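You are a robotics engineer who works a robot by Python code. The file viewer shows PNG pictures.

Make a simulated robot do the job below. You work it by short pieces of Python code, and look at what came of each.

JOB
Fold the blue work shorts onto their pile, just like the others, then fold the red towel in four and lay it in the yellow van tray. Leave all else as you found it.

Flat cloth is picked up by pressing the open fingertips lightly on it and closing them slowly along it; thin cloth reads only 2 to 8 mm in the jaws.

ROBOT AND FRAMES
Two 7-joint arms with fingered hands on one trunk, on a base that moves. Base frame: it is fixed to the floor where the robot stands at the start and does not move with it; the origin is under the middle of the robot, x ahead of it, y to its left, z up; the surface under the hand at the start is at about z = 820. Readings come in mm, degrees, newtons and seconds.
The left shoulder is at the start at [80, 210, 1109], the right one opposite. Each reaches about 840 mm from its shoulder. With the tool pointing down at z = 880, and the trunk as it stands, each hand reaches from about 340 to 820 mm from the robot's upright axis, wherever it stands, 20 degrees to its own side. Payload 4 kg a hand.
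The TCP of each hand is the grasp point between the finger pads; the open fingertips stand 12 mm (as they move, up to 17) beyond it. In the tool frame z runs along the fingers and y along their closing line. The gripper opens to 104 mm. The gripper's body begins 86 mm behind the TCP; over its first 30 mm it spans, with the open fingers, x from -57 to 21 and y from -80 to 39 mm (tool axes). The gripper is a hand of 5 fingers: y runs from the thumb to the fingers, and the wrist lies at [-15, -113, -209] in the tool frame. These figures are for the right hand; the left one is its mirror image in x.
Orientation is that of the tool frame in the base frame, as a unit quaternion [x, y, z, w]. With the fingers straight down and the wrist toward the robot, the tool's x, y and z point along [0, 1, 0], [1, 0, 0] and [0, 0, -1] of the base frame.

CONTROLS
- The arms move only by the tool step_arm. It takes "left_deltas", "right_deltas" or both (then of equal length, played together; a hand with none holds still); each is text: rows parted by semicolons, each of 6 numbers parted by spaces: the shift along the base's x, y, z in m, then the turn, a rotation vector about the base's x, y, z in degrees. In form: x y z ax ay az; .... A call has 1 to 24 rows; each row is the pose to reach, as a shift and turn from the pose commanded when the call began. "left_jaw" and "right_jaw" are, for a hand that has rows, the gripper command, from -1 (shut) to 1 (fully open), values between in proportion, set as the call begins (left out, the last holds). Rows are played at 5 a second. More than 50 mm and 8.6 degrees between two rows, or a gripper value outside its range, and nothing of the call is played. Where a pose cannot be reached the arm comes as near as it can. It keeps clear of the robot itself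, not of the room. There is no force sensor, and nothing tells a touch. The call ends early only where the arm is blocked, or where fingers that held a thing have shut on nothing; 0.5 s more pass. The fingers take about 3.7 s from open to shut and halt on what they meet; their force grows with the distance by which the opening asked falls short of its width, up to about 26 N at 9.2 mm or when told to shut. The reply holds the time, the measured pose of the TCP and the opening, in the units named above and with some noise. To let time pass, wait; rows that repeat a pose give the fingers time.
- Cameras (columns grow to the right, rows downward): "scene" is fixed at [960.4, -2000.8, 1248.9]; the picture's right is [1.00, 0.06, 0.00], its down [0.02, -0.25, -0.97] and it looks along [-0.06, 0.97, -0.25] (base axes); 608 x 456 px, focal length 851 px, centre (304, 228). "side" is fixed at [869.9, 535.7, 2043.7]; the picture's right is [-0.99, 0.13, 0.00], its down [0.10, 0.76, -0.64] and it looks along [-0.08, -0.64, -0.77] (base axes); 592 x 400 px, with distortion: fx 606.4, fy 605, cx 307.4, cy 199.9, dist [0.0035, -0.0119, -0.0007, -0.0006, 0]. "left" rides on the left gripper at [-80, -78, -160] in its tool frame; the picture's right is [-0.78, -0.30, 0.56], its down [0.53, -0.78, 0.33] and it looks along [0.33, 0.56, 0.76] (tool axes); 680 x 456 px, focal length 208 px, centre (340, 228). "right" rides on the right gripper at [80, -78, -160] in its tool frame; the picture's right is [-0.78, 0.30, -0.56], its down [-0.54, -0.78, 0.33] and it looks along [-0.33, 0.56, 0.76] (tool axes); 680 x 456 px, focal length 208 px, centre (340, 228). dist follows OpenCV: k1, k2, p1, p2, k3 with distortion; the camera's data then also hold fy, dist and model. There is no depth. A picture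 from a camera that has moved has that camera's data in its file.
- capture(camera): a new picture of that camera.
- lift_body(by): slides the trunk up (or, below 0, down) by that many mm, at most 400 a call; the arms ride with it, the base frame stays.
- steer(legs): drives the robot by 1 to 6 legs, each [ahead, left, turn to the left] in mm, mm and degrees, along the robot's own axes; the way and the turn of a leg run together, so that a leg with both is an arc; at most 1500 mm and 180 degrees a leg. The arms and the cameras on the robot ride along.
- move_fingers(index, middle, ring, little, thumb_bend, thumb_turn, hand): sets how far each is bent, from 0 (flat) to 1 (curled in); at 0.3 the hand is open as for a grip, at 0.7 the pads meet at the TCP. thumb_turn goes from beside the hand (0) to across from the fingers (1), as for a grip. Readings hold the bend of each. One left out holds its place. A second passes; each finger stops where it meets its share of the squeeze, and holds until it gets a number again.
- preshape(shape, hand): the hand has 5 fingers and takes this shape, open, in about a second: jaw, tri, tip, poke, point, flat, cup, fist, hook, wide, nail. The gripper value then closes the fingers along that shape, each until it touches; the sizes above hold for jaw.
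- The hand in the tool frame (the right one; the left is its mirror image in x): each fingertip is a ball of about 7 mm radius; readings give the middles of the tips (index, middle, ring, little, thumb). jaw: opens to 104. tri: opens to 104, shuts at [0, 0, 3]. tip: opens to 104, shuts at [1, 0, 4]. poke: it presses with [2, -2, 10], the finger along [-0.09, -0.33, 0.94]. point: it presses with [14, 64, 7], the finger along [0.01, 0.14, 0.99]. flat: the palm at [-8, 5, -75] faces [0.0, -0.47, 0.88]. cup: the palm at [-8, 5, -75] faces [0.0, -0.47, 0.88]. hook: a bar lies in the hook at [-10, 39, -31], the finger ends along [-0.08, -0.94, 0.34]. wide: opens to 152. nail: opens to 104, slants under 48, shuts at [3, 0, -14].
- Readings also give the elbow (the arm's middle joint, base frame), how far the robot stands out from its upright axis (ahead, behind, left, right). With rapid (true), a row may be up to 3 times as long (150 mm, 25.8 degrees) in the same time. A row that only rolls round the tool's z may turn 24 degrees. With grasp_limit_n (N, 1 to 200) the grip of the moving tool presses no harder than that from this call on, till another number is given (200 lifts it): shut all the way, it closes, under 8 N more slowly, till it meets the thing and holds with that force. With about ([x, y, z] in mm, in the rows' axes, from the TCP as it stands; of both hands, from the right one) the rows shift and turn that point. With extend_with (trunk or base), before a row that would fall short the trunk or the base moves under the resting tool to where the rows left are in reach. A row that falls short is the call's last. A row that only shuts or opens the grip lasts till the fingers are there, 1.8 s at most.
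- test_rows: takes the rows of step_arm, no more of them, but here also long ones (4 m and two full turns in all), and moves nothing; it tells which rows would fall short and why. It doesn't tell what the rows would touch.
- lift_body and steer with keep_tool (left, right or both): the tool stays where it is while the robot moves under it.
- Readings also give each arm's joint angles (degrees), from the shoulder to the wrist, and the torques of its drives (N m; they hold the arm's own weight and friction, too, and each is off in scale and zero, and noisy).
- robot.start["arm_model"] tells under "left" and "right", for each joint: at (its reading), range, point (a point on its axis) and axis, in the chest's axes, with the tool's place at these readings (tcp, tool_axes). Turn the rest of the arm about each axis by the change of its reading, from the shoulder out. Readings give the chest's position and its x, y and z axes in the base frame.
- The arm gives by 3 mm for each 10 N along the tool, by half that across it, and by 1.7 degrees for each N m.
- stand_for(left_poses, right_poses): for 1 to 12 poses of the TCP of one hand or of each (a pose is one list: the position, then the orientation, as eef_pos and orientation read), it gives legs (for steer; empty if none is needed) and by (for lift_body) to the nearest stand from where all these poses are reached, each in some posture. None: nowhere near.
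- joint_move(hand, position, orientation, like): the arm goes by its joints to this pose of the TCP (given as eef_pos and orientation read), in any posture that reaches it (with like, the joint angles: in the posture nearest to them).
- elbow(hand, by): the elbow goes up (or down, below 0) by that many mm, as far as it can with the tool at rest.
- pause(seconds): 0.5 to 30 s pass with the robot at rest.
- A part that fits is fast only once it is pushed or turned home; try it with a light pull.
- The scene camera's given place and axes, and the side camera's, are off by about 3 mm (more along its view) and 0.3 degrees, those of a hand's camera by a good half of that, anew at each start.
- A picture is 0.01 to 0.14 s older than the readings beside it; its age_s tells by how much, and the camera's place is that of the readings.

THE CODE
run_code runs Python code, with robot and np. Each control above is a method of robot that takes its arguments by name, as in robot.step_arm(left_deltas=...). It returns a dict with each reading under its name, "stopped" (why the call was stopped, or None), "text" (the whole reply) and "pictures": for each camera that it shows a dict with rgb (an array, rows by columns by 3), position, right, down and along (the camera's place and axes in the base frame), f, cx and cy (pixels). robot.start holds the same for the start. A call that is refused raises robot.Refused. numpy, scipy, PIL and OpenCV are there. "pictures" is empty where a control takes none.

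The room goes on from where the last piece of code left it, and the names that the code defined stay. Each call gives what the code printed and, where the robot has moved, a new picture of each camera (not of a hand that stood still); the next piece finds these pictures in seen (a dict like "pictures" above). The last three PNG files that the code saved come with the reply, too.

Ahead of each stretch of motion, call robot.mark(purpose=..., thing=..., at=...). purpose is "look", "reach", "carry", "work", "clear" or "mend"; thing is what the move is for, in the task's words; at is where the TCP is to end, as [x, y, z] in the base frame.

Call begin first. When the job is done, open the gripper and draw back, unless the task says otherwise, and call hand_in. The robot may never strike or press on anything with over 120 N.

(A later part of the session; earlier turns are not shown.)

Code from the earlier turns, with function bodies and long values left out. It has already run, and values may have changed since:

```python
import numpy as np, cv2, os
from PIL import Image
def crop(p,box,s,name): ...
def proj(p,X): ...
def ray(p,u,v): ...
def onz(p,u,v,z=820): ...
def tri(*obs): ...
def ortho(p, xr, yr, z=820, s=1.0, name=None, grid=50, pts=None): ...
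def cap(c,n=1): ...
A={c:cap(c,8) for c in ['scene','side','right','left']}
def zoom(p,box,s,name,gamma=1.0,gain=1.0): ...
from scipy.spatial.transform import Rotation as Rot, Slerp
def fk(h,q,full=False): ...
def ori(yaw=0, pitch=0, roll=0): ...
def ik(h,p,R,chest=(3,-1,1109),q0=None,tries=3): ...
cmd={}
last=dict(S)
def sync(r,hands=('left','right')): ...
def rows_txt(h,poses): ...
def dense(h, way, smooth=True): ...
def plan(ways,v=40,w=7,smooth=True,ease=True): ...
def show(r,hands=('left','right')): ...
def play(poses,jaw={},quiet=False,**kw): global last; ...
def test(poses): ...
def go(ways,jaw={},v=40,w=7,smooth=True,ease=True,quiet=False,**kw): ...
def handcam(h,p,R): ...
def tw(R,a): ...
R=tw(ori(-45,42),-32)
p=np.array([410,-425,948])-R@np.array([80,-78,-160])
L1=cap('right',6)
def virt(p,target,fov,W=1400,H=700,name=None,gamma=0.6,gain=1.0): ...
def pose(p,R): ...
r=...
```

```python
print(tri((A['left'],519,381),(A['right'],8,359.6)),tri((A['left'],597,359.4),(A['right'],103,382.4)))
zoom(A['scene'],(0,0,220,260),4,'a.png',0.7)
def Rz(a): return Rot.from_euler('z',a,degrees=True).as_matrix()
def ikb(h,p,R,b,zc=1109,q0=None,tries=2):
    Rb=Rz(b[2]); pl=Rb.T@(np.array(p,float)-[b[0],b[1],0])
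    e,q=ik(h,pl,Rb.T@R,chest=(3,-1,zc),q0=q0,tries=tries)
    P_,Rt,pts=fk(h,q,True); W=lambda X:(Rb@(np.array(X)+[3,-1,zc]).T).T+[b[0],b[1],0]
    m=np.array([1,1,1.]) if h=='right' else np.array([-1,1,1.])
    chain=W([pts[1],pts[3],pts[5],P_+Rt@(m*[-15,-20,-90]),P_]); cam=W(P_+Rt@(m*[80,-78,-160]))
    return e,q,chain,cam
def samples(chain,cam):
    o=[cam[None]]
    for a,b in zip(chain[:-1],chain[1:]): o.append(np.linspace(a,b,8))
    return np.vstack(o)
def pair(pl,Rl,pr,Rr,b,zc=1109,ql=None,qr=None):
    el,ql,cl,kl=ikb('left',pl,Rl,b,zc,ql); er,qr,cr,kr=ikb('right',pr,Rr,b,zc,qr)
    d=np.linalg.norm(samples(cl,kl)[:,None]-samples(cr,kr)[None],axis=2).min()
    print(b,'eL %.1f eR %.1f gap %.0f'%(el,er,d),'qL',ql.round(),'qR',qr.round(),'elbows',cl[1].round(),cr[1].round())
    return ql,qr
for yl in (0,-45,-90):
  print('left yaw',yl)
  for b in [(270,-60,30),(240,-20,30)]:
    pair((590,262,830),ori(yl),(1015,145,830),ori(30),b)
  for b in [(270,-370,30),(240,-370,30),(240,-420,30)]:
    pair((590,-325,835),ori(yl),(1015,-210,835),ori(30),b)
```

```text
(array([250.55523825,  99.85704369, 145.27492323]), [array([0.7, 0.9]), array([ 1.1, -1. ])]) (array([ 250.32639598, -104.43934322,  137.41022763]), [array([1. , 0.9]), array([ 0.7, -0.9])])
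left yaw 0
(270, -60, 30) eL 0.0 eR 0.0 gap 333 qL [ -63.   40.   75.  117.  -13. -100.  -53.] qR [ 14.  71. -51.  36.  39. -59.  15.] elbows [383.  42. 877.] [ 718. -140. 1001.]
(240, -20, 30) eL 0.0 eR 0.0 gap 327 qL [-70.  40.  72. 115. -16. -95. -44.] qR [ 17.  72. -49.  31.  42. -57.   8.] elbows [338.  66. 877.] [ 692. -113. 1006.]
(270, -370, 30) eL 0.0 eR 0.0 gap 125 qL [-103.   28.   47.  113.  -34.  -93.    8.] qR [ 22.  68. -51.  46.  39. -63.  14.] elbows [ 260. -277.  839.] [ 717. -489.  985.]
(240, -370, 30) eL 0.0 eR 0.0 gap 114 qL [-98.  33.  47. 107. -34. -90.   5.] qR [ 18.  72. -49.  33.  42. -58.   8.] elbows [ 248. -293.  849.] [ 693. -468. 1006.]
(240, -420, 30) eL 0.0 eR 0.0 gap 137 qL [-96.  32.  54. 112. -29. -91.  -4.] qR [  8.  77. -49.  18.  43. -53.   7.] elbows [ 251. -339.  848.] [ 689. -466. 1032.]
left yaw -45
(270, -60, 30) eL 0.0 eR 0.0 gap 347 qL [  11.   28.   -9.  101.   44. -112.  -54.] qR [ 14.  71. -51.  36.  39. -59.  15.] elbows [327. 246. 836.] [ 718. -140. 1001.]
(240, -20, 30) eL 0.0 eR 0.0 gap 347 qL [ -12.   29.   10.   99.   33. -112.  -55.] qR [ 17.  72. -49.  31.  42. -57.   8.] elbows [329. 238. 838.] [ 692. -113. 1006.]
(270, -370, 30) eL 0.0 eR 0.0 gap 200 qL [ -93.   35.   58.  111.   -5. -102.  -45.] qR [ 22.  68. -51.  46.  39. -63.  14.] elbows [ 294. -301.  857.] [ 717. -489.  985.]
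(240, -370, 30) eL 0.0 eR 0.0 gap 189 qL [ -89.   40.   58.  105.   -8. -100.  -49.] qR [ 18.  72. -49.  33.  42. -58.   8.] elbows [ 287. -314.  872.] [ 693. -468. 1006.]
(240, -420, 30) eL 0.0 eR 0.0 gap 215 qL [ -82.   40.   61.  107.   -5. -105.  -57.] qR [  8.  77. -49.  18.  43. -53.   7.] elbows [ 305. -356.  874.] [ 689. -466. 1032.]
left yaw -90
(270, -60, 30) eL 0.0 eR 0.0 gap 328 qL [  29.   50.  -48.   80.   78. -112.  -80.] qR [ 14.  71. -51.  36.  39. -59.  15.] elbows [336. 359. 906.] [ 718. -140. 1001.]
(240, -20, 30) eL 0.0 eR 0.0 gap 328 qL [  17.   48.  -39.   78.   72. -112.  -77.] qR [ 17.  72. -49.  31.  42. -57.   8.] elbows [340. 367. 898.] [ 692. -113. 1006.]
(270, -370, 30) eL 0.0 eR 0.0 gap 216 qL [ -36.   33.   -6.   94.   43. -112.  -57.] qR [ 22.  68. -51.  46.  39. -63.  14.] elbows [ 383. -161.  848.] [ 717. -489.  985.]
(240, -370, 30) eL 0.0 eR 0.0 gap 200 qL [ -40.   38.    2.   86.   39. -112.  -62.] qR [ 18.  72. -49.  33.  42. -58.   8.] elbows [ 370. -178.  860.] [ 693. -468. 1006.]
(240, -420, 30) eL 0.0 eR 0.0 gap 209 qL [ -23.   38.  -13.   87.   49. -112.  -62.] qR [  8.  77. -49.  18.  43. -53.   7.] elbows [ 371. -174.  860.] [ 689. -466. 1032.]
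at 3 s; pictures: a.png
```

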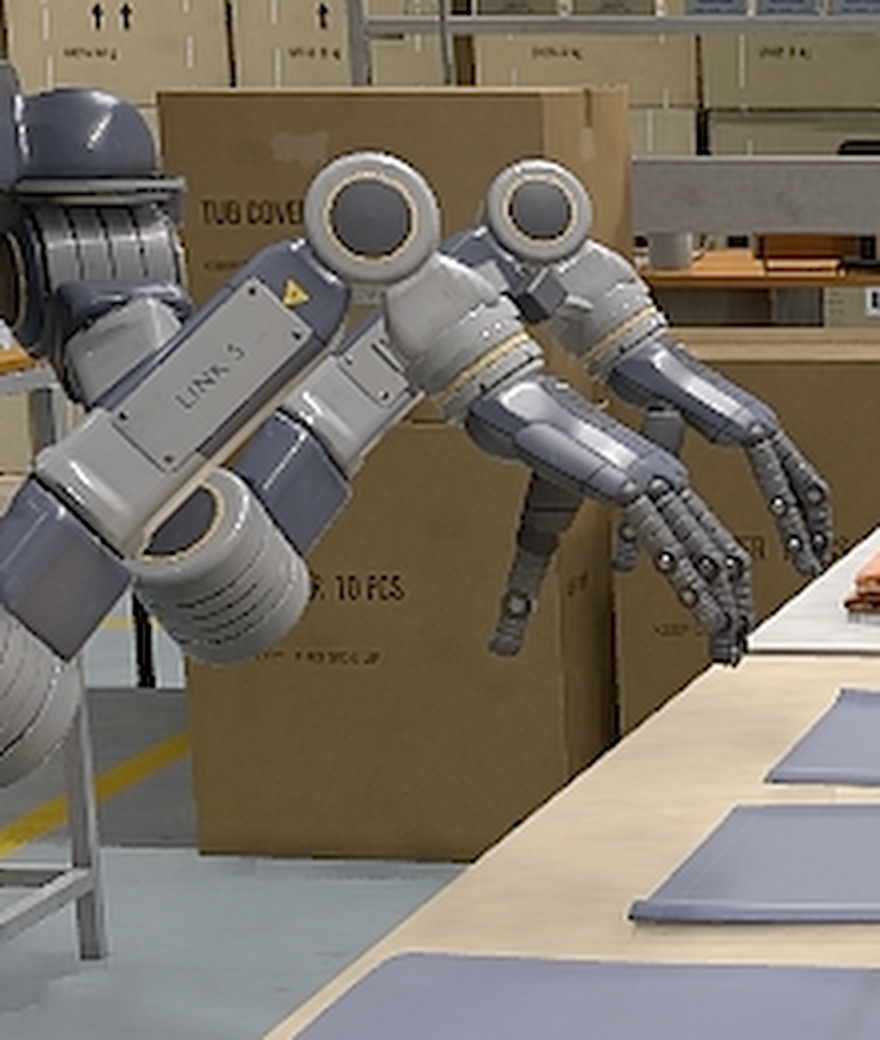

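```python
QL=[30,55,-50,80,70,-100,-70]; QR=[0,70,-60,40,40,-70,60]
def oriy(yaw,lean=0,tilt=0):
    # lean: fingers lean toward +x of the room; tilt: fingers lean toward +y of the room
    return Rot.from_euler('x',tilt,degrees=True).as_matrix()@Rot.from_euler('y',-lean,degrees=True).as_matrix()@ori(yaw)
for zc in (1150,1220):
  for hd,bx in ((15,310),(25,290),(35,270)):
    print('zc',zc)
    by0={15:150,25:100,35:30}[hd]
    pair((590,258,830),oriy(-90),(1012,140,830),oriy(80,8),(bx,by0,hd),zc,QL,QR)
    pair((590,-325,840),oriy(-90,0,15),(1012,-215,840),oriy(85,8,15),(bx,by0-380,hd),zc,QL,QR)
```

```text
zc 1150
(310, 150, 15) eL 0.0 eR 0.0 gap 360 qL [  39.   21.  -64.  114.   57. -104.  -56.] qR [ 25.  66. -55.  39.  80. -66. -68.] elbows [377. 463. 866.] [ 704.  -96. 1018.]
(310, -230, 15) eL 0.0 eR 0.0 gap 145 qL [-19.  48. -61.  92.  50. -91. -14.] qR [ 21.  62. -34.  33.  81. -71. -84.] elbows [550.  -4. 942.] [ 696. -450.  995.]
zc 1150
(290, 100, 25) eL 0.0 eR 0.0 gap 360 qL [  28.   34.  -61.  101.   69. -100.  -61.] qR [ 33.  63. -51.  42.  74. -67. -64.] elbows [357. 464. 897.] [ 710. -107. 1006.]
(290, -280, 25) eL 0.0 eR 0.0 gap 176 qL [-19.  50. -61.  88.  56. -91. -24.] qR [ 32.  62. -46.  36.  89. -66. -79.] elbows [497. -16. 952.] [ 706. -484.  999.]
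zc 1150
(270, 30, 35) eL 0.0 eR 0.0 gap 360 qL [  17.   46.  -56.   83.   76. -100.  -73.] qR [ 38.  64. -50.  41.  71. -65. -61.] elbows [328. 422. 933.] [ 719. -124. 1007.]
(270, -350, 35) eL 0.0 eR 0.0 gap 200 qL [-18.  53. -61.  83.  62. -91. -38.] qR [ 38.  62. -46.  36.  87. -63. -77.] elbows [435. -46. 964.] [ 714. -503.  999.]
zc 1220
(310, 150, 15) eL 0.0 eR 0.0 gap 360 qL [  36.    5.  -54.  107.   42. -103.  -75.] qR [ 21.  61. -50.  30.  78. -61. -78.] elbows [330. 395. 920.] [ 695.  -73. 1064.]
(310, -230, 15) eL 0.0 eR 0.0 gap 155 qL [-17.  40. -64.  87.  44. -83. -19.] qR [ 16.  61. -28.  18.  80. -67. -97.] elbows [519.   5. 984.] [ 695. -427. 1059.]
zc 1220
(290, 100, 25) eL 0.0 eR 0.0 gap 360 qL [ 33.  27. -66.  94.  61. -94. -72.] qR [ 28.  58. -43.  33.  70. -62. -74.] elbows [327. 441. 948.] [ 698.  -83. 1051.]
(290, -280, 25) eL 0.0 eR 0.0 gap 173 qL [-18.  43. -65.  83.  50. -83. -30.] qR [ 25.  58. -31.  24.  80. -65. -92.] elbows [468. -13. 995.] [ 698. -448. 1049.]
zc 1220
(270, 30, 35) eL 0.0 eR 0.0 gap 360 qL [ 18.  40. -60.  76.  71. -93. -82.] qR [ 34.  60. -47.  31.  72. -58. -70.] elbows [312. 406. 983.] [ 709. -106. 1058.]
(270, -350, 35) eL 0.0 eR 0.0 gap 193 qL [-17.  46. -64.  78.  57. -84. -44.] qR [ 30.  58. -28.  23.  77. -62. -90.] elbows [ 410.  -50. 1006.] [ 702. -466. 1049.]
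at 3 s; pictures: none, as the robot has not moved
```

```python
B1=(280,80,25)
def rel(p,R,b):
    Rb=Rz(b[2]); return Rb.T@(np.array(p,float)-[b[0],b[1],0]),Rb.T@R
pl,Rl=rel((590,258,930),oriy(-90),B1); pr,Rr=rel((1005,140,930),oriy(80,8),B1)
e,ql=ik('left',pl,Rl,chest=(3,-1,1190),q0=QL); print(pl.round(),pr.round(),e,ql.round())
robot.mark(purpose='reach',thing='left hem corner of the blue shorts',at=[590,258,930])
r=robot.lift_body(by=80); sync(r); show(r)
r=robot.joint_move(hand='left',position=pl.tolist(),orientation=Rot.from_matrix(Rl).as_quat().tolist(),like=ql.tolist()); sync(r); show(r)
robot.mark(purpose='reach',thing='left waist corner of the blue shorts',at=[1005,140,930])
pp=plan({'right':[(pr,Rr)]}); 
r=play(pp,jaw={'right':0.1}); print(r['right_fingertips'])
U=cap('left',3); virt(U,(600,-200,100),100,W=1200,H=900,name='a.png',gamma=0.6)
```

```text
[356.  30. 930.] [ 682. -252.  930.] 0.0008965484679187635 [  26.   44.  -55.  101.   78. -104.  -55.]
t 4.6 stopped None
  left [ 504.8  141.8 1016.8] cmd [ 504.8  141.8 1016.8] dR [ 0. -0. -0.] open 103.6 elbow [225.0, -2.1, 1033.0] q [-52.0, 60.7, 55.4, 109.0, -44.5, -98.1, -30.1]
  right [ 523.4 -575.6  981.9] cmd [ 523.4 -575.6  981.9] dR [-0.  0. -0.] open 103.6 elbow [79.0, -377.0, 939.0] q [84.8, 36.0, -52.0, 93.9, 29.5, -39.1, -20.3]
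  base [-0.8, -0.5, -0.2] chest [2.6, -1.8, 1189.1]
t 9.0 stopped None
  left [355.9  30.5 930. ] cmd [355.9  30.5 930. ] dR [0. 0. 0.] open 103.6 elbow [255.0, 315.0, 968.0] q [26.4, 44.8, -55.6, 101.5, 78.6, -103.8, -54.4]
  right [ 523.4 -575.2  982.9] cmd [ 523.4 -575.2  982.9] dR [-0.  0. -0.] open 103.6 elbow [79.0, -378.0, 940.0] q [84.8, 36.1, -51.9, 93.9, 29.6, -39.2, -20.3]
  base [-0.8, -0.5, -0.2] chest [2.5, -1.1, 1189.1]
t 12.6 stopped None
  right [ 682.2 -252.7  929.1] cmd [ 682.4 -252.   930. ] dR [-0.2 -0.3 -0. ] open 56.5 elbow [305.0, -378.0, 1083.0] q [33.3, 71.3, -57.4, 45.7, 79.9, -68.4, -56.9]
  base [-0.8, -0.5, -0.2] chest [3.6, -0.7, 1189.5]
[[5.4, 34.8, 4.5], [-10.0, 36.7, 3.7], [-27.2, 37.0, 0.7], [-43.2, 38.3, -11.8], [0.8, -36.8, 2.6]]
at 13 s; pictures: scene, right, left, side, a.png
```

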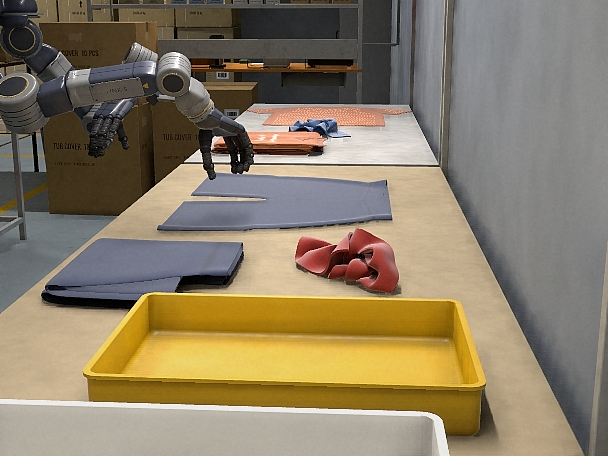

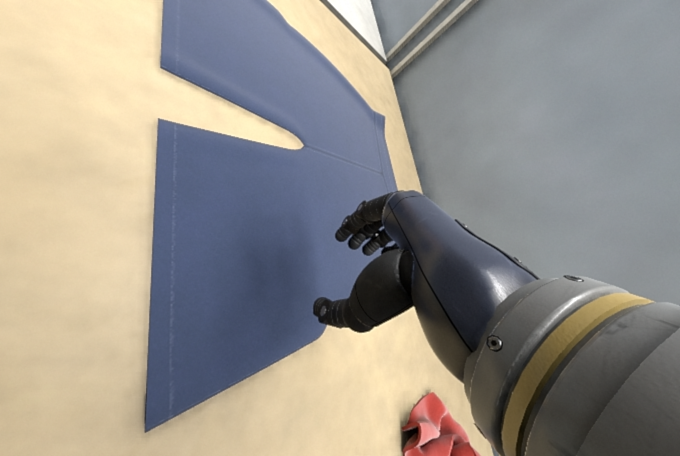

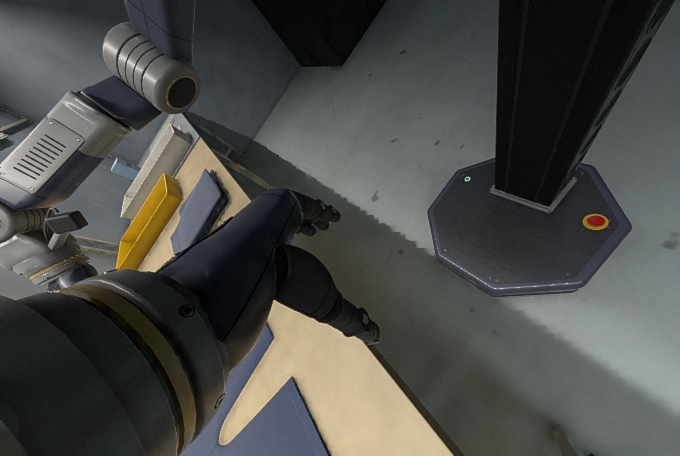

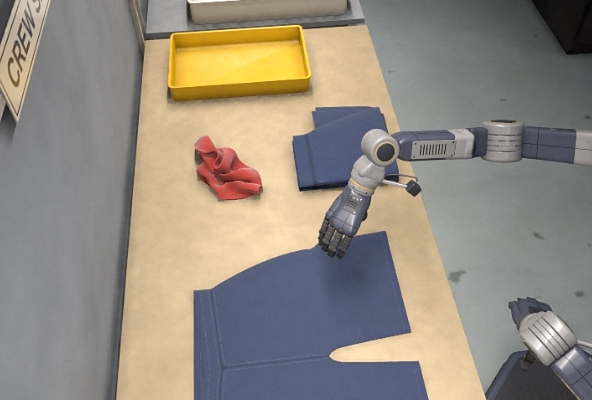

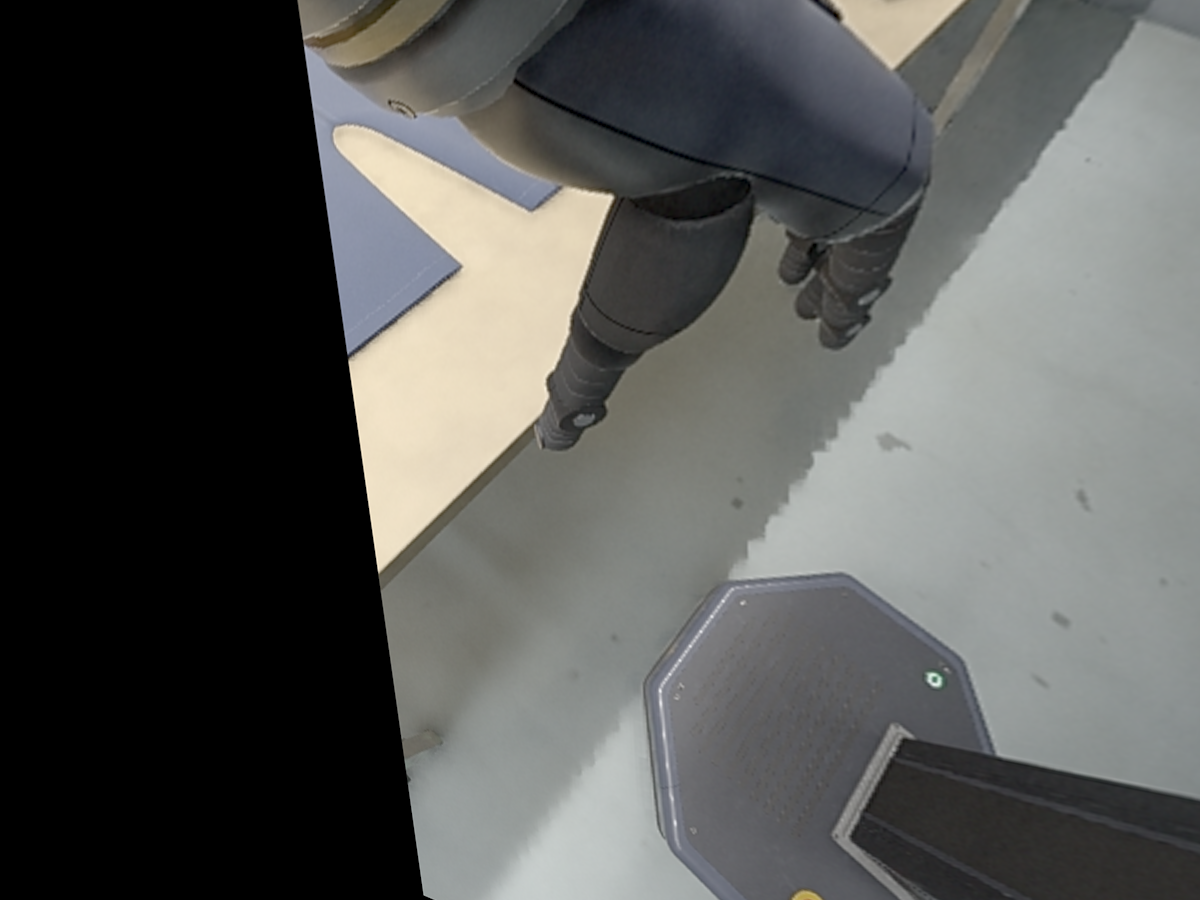

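```python
ortho(U,(-300,800),(-1300,600),z=0,s=0.8,name='a.png',grid=100)
zoom(U,(520,400,620,456),10,'b.png',0.6)
print(onz(U,553,426,0),onz(U,560,425,0),onz(U,550,433,0))
print([onz(U,u,v,140).round() for u,v in [(492,296),(437,256),(428,208),(458,169),(578,288),(632,228)]])
print(onz(U,495,190,150),onz(U,549,212,150))
Rr_=cap('right',3)
ortho(Rr_,(500,1100),(-400,350),z=822,s=1.6,name='c.png',grid=50)
```

```text
[478.13798695 413.44769879   0.        ] [461.11409764 422.1656792    0.        ] [501.37305702 417.92388682   0.        ]
[array([248.,  95., 140.]), array([ 233., -135.,  140.]), array([  64., -298.,  140.]), array([-159., -295.,  140.]), array([ 85., 245., 140.]), array([-145.,  252.,  140.])]
[-116.64057474 -109.61318596  150.        ] [-103.91818709   73.28950119  150.        ]
at 13 s; pictures: a.png, b.png, c.png
```

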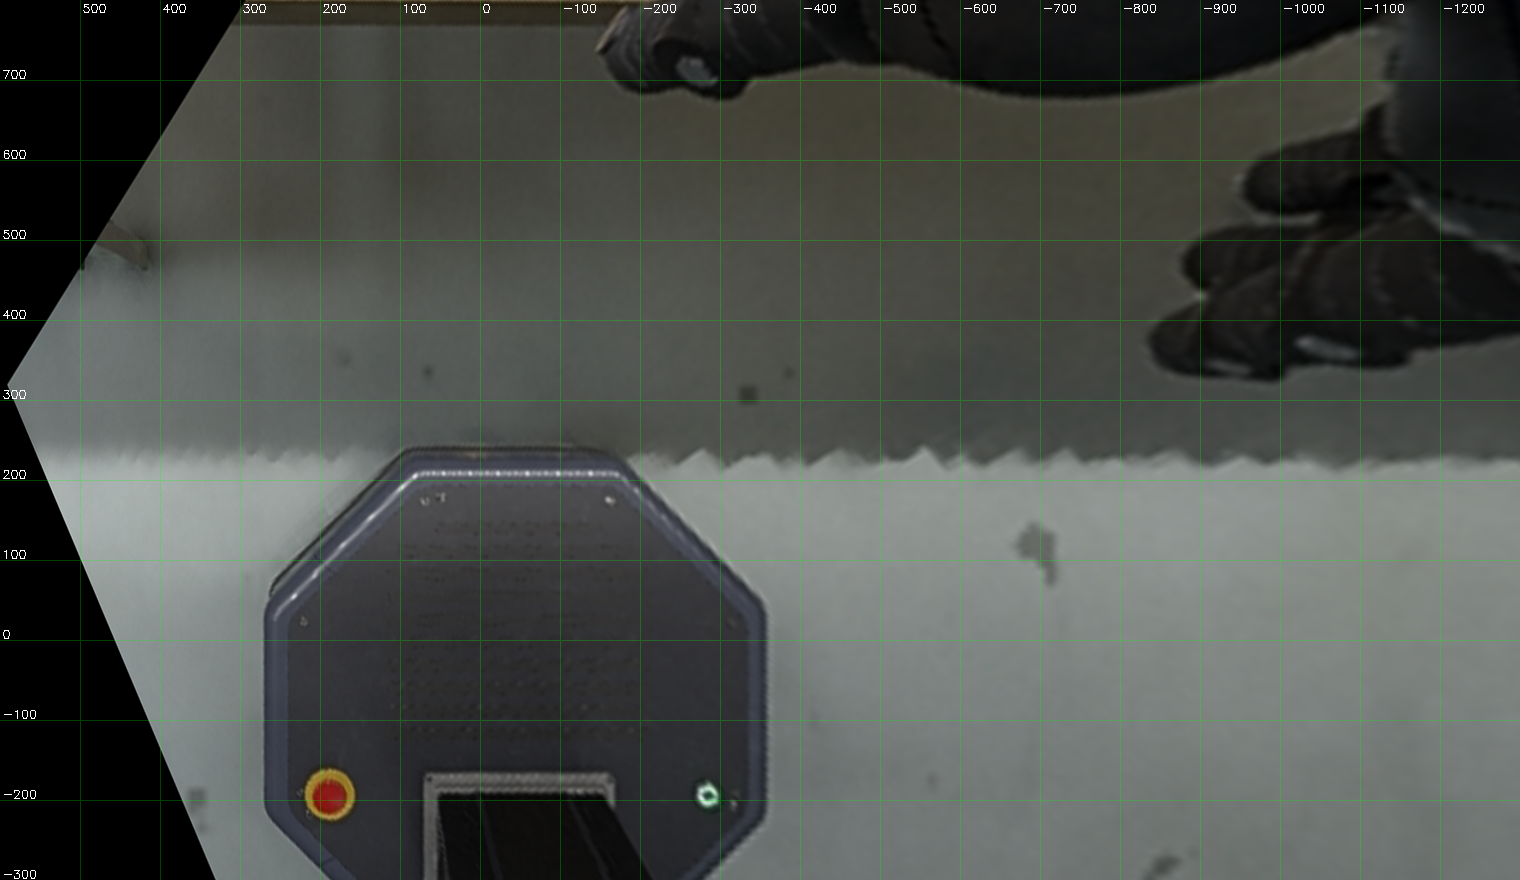

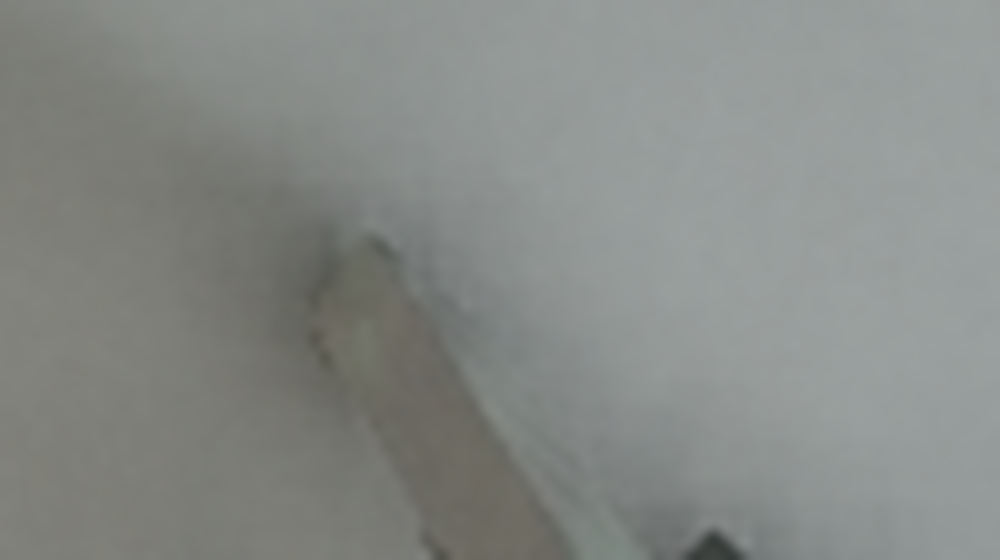

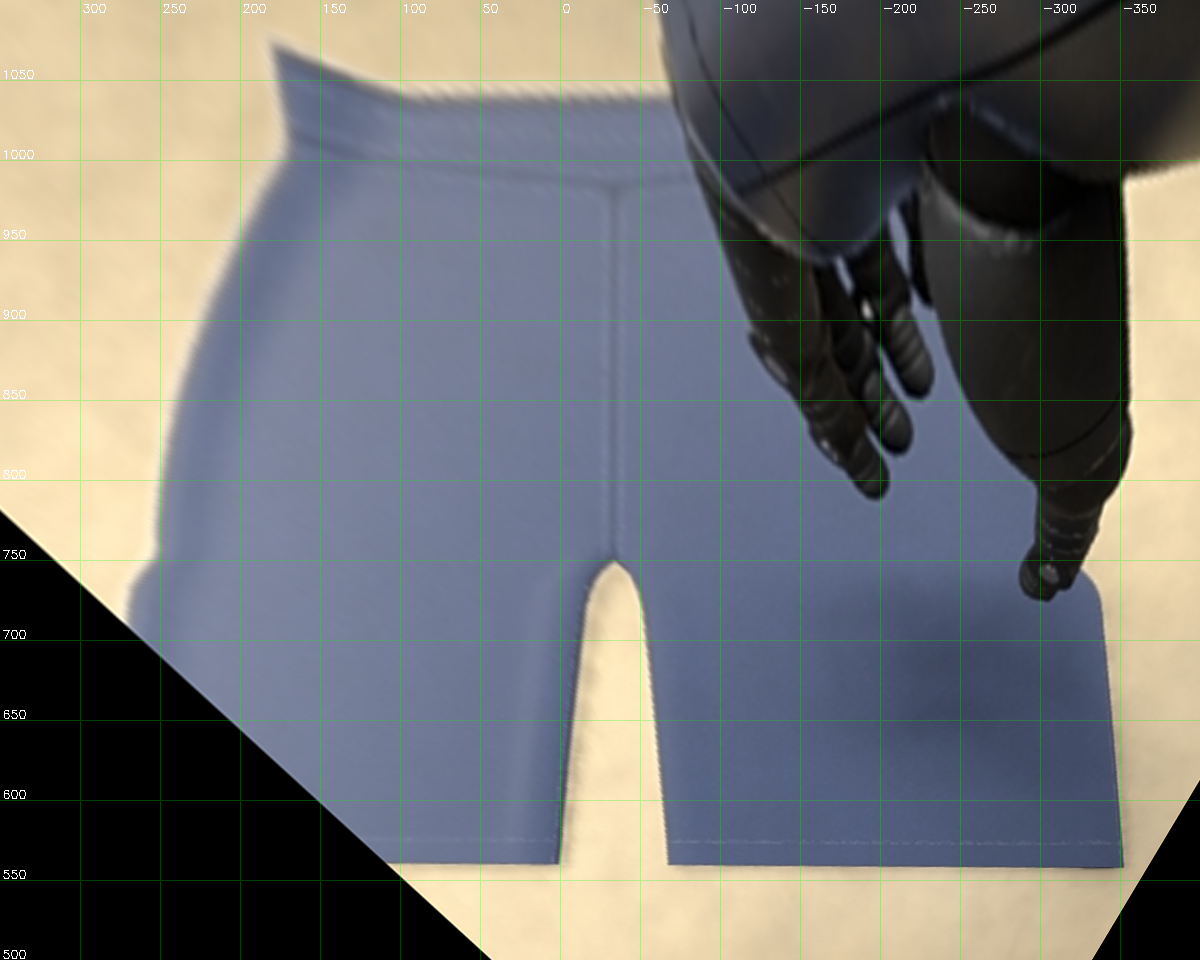

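```python
def leg_to(b):
    x,y,hd=last['robot x, y, heading']; d=(Rz(hd).T@np.array([b[0]-x,b[1]-y,0]))[:2]; th=np.radians(b[2]-hd)
    if abs(th)>1e-4:
        M=np.array([[np.sin(th),-(1-np.cos(th))],[1-np.cos(th),np.sin(th)]])/th; d=np.linalg.solve(M,d)
    return [float(d[0]),float(d[1]),float(np.degrees(th))]
def drive(b,**kw):
    global last
    lg=leg_to(b); print('leg',np.round(lg,1))
    r=robot.steer(legs=[lg],**kw); last=r; sync(r); show(r); return r
robot.mark(purpose='reach',thing='left edge of the blue shorts',at=[1005,140,930])
r=drive(B1)
Lc=cap('left',3);Rc=cap('right',3)
a=ortho(Lc,(520,720),(180,340),z=823,s=4,grid=20); b=ortho(Rc,(900,1100),(60,220),z=826,s=4,grid=20)
Image.fromarray(np.hstack([a,b])).save('a.png')
```

```text
leg [293.9  18.5  25.2]
t 15.5 stopped None
  left [591.3 256.  930.3] cmd [591.3 256.  930.3] dR [0. 0. 0.] open 103.6 elbow [381.0, 473.0, 968.0] q [26.5, 44.7, -55.6, 101.7, 78.5, -103.8, -54.2]
  right [1005.7  133.8  929.7] cmd [1005.7  133.8  929.7] dR [0. 0. 0.] open 56.5 elbow [715.0, -137.0, 1084.0] q [33.3, 71.4, -57.4, 45.7, 79.9, -68.5, -56.9]
  base [284.5, 81.3, 24.5] chest [283.5, 81.3, 1189.5]
at 16 s; pictures: scene, right, left, side, a.png
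```

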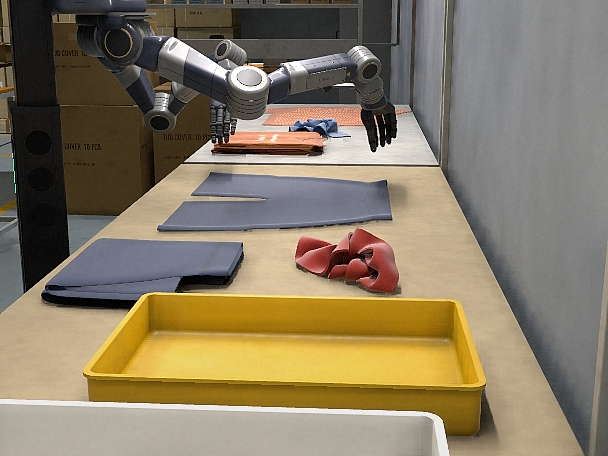

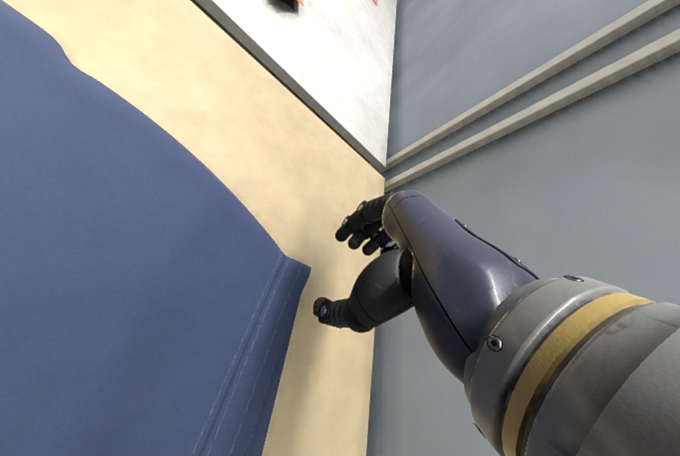

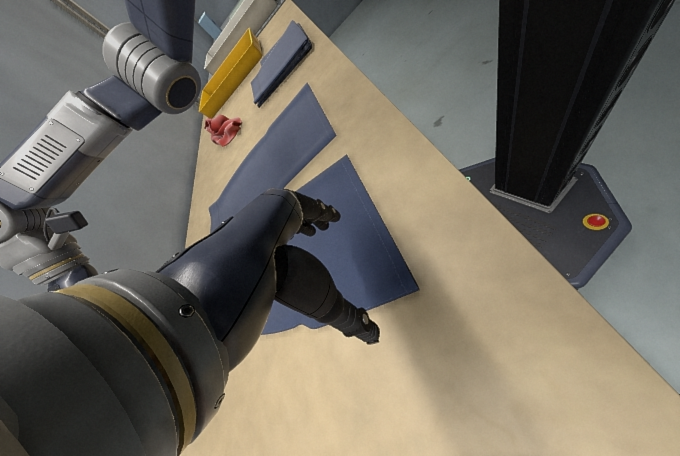

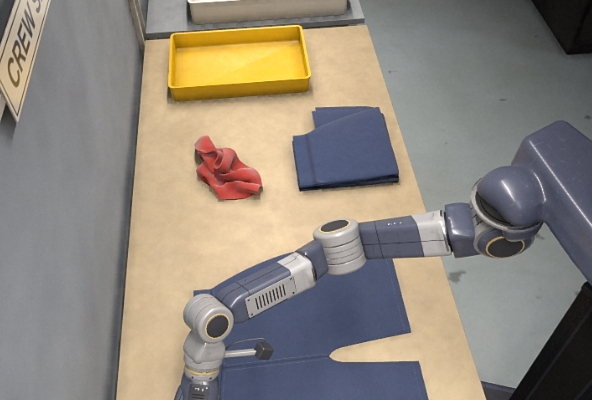

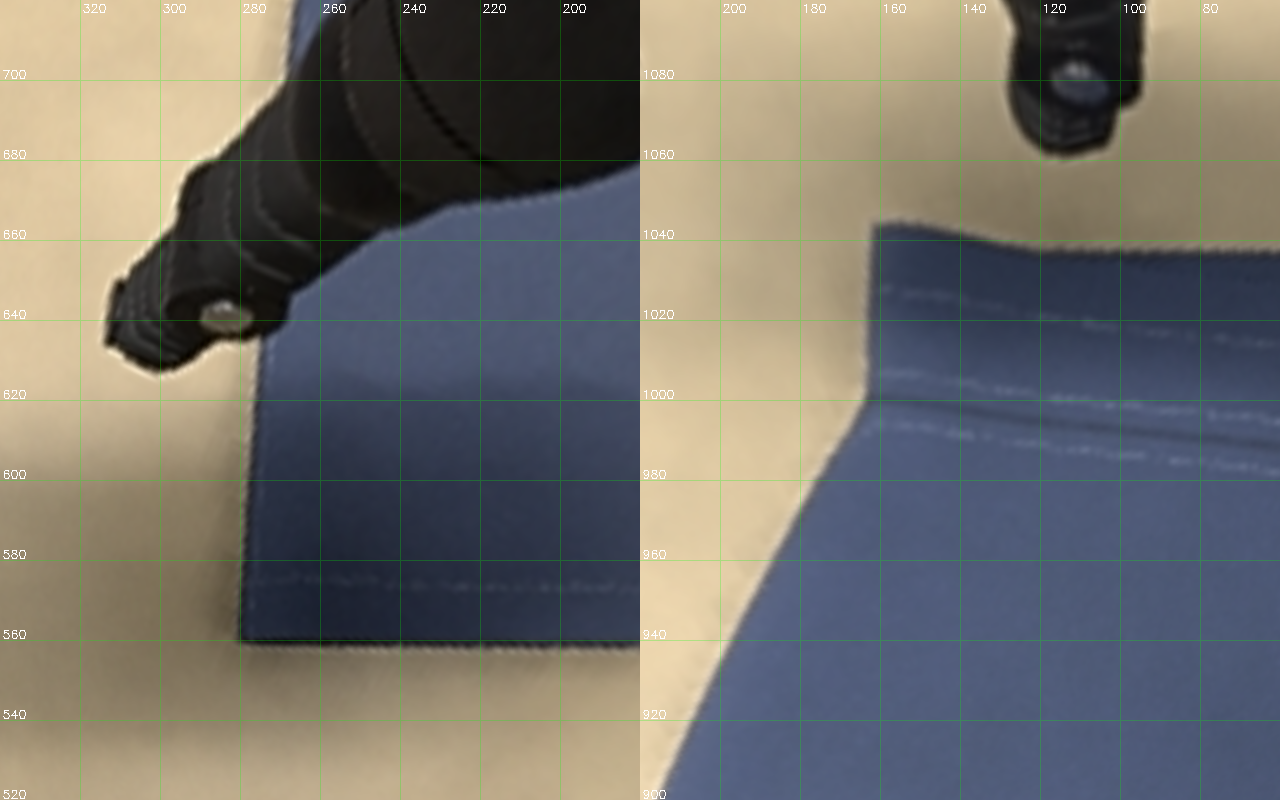

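```python
robot.mark(purpose='reach',thing='left edge of the blue shorts',at=[1012,142,830])
RL=oriy(-90);RR=oriy(83,6)
pp=plan({'left':[((583,260,860),RL),((583,260,829.5),RL)],'right':[((1011,142,860),RR),((1011,142,829.5),RR)]},v=13)
t0={h:np.array(last[h+'_joint torques']) for h in('left','right')}
r=play(pp,jaw={'left':0.1})
for h in('left','right'): print(h,r[h+'_fingertips'],r[h+'_bend'],np.round(np.array(r[h+'_joint torques'])-t0[h],2))
Lc=r['pictures']['left'];Rc=r['pictures']['right']
Image.fromarray(np.hstack([zoom(Lc,(260,170,440,370),4,None,0.7),zoom(Rc,(240,170,420,370),4,None,0.7)])).save('a.png')
```

```text
t 17.8 stopped None
  left [582.8 259.7 833.2] cmd [583.  260.  829.5] dR [-0.6 -0.2 -0.3] open 56.5 elbow [326.0, 453.0, 936.0] q [36.7, 33.6, -68.2, 96.6, 69.0, -95.5, -68.7]
  right [1010.9  143.   833.3] cmd [1011.   142.   829.5] dR [-0.  -0.2 -0.1] open 56.9 elbow [712.0, -91.0, 1064.0] q [24.0, 67.4, -53.6, 25.1, 82.6, -63.3, -74.6]
  base [284.5, 81.3, 24.5] chest [281.5, 81.0, 1189.8]
left [[-5.9, 33.8, 4.4], [11.3, 35.1, 4.4], [26.5, 35.8, -0.2], [42.8, 37.9, -12.4], [0.1, -36.1, 2.7]] [0.49, 0.48, 0.48, 0.48, 0.48, 1.0] [-0.02 -2.65 -1.48 -1.73 -0.88 -0.7  -0.14]
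right [[5.4, 34.8, 4.5], [-10.0, 36.7, 3.7], [-27.2, 37.0, 0.7], [-43.2, 38.3, -11.8], [0.6, -36.6, 4.0]] [0.48, 0.48, 0.48, 0.48, 0.49, 1.0] [ 0.13 -2.93 -2.39 -1.15 -0.3  -0.33 -0.05]
Traceback (most recent call last):
  File "code16", line 8, in <module>
    Lc=r['pictures']['left'];Rc=r['pictures']['right']
       ~~~~~~~~~~~~~^^^^^^^^
KeyError: 'left'
at 18 s; pictures: scene, right, left, side
```

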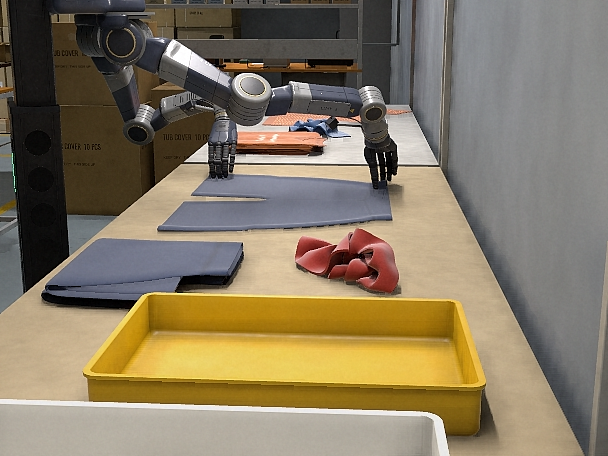

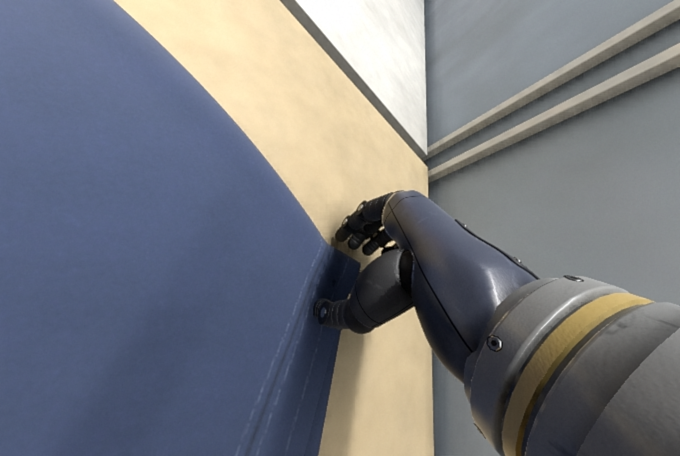

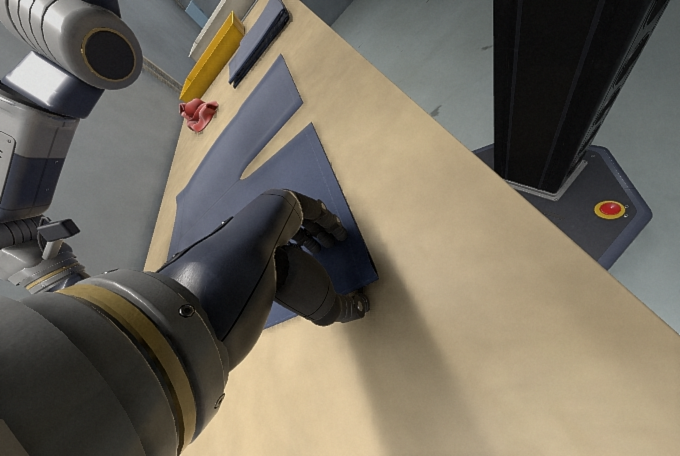

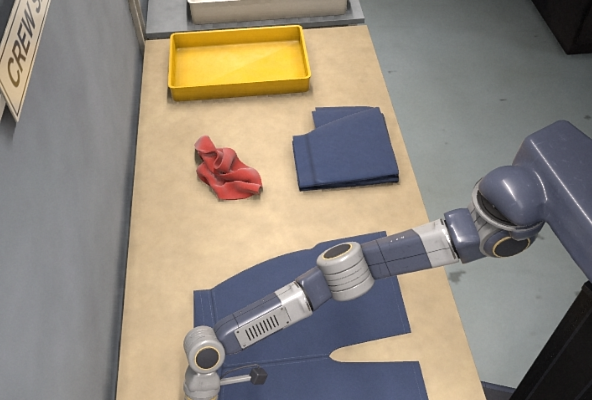

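```python
def hold(h,n,dz=0): 
    p,R=cmd[h]; return [(p+np.array([0,0,dz]),R)]*n
def handzoom(name='a.png',hands=('left','right'),g=0.65):
    ims=[]
    for h in hands:
        c=cap(h,2); ims.append(zoom(c,(250,160,450,380) if h=='left' else (230,160,430,380),4,None,g))
    Image.fromarray(np.hstack(ims)).save(name)
robot.mark(purpose='reach',thing='left edge of the blue shorts',at=[1011,142,831])
r=play({'left':hold('left',4,1.5),'right':hold('right',4,1.5)},jaw={'left':-1,'right':-1})
for h in('left','right'): print(h,r[h+'_fingertips'],r[h+'_bend'])
handzoom()
```

```text
t 19.1 stopped None
  left [582.6 257.7 833.8] cmd [583. 260. 831.] dR [-0.7 -0.1 -0.3] open 29.8 elbow [327.0, 453.0, 936.0] q [36.5, 33.5, -68.2, 96.8, 69.1, -95.5, -68.5]
  right [1011.1  142.2  833.3] cmd [1011.  142.  831.] dR [-0.1 -0.1 -0.1] open 35.5 elbow [713.0, -92.0, 1064.0] q [24.1, 67.4, -53.6, 25.3, 82.5, -63.4, -74.4]
  base [284.5, 81.3, 24.5] chest [281.9, 80.4, 1189.6]
left [[-6.2, 24.3, 3.6], [11.5, 24.8, 4.8], [26.8, 19.2, 0.2], [42.4, 21.5, -12.6], [0.0, -22.3, 3.7]] [0.57, 0.56, 0.61, 0.61, 0.6, 1.0]
right [[5.9, 17.1, 3.4], [-11.5, 19.5, 3.7], [-26.5, 18.7, 0.1], [-43.6, 22.3, -11.8], [0.0, -36.0, 2.1]] [0.62, 0.61, 0.61, 0.6, 0.53, 1.0]
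at 21 s; pictures: scene, right, left, side, a.png
```

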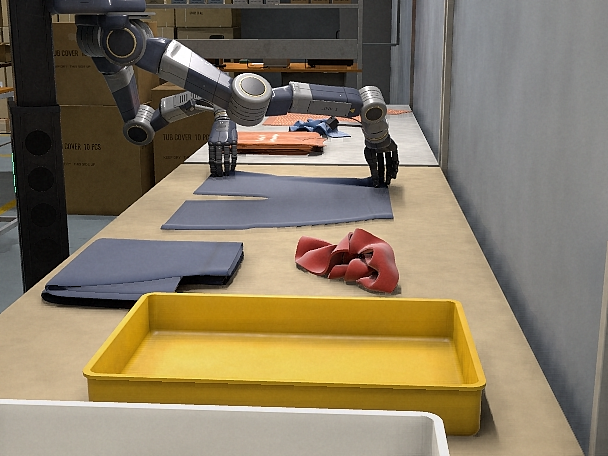

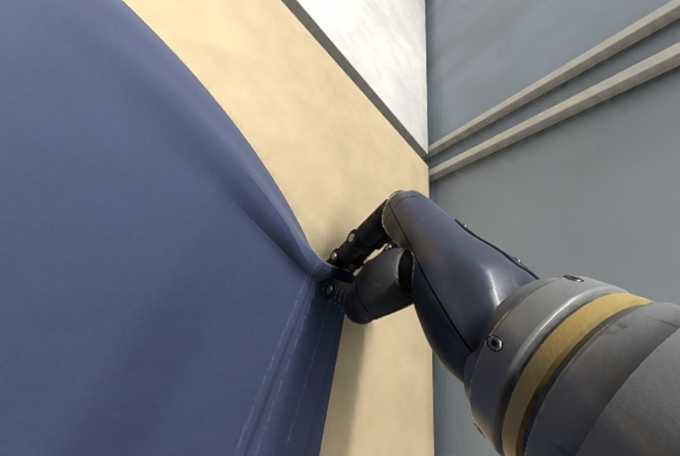

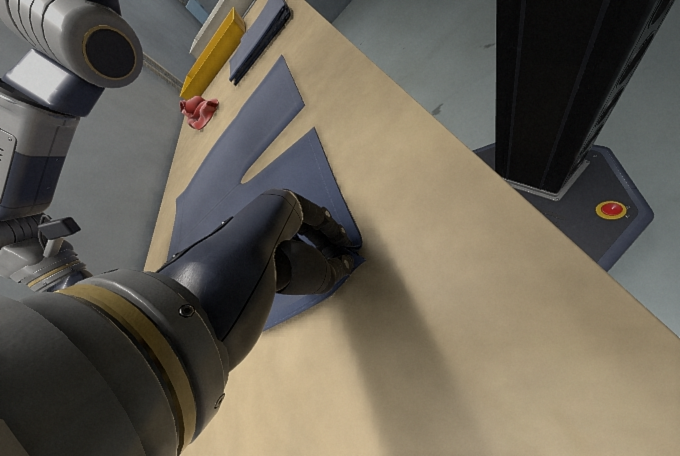

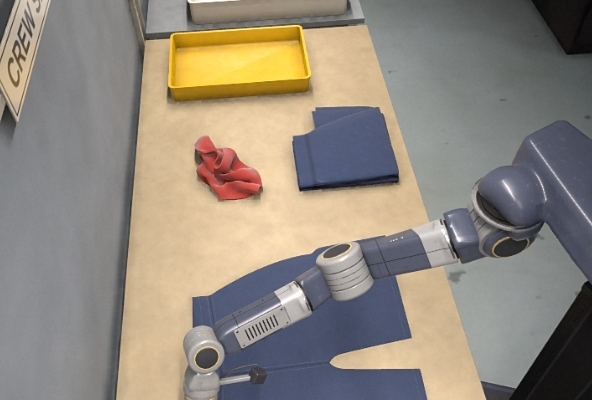

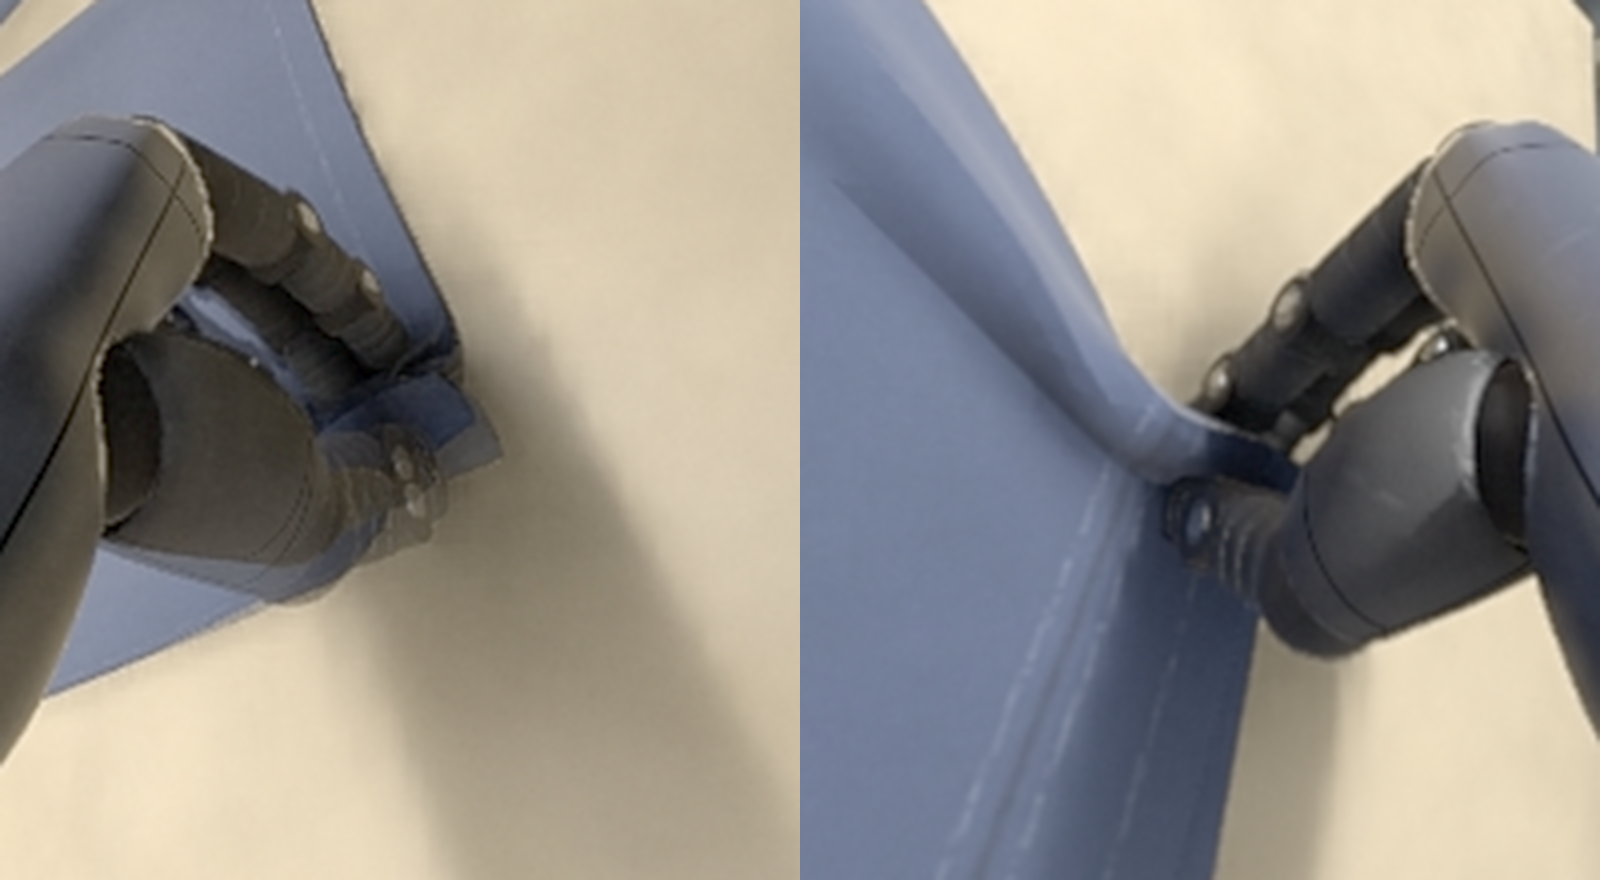

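```python
sd=cap('side',2); ortho(sd,(500,1100),(-400,150),z=822,s=1.5,name='b.png')
robot.mark(purpose='work',thing='fold the blue shorts lengthwise',at=[1011,105,905])
r=go({'left':[((583,245,880),RL),((583,150,985),oriy(-90,0,5))],'right':[((1011,135,860),RR),((1011,100,915),oriy(85,6,5))]},v=30)
handzoom()
```

```text
t 23.6 stopped None
  left [583.  149.5 985. ] cmd [583. 150. 985.] dR [-0.2  0.1  0.1] open 7.2 elbow [469.0, 444.0, 1017.0] q [6.1, 57.2, -55.6, 104.8, 78.5, -99.2, -28.8]
  right [1010.4  100.   914.9] cmd [1011.  100.  915.] dR [ 0.   0.  -0.1] open 0.0 elbow [712.0, -141.0, 1078.0] q [34.4, 70.7, -52.2, 36.7, 86.2, -73.6, -72.2]
  base [284.5, 81.3, 24.5] chest [283.9, 80.8, 1188.9]
at 24 s; pictures: scene, right, left, side, b.png, a.png
```

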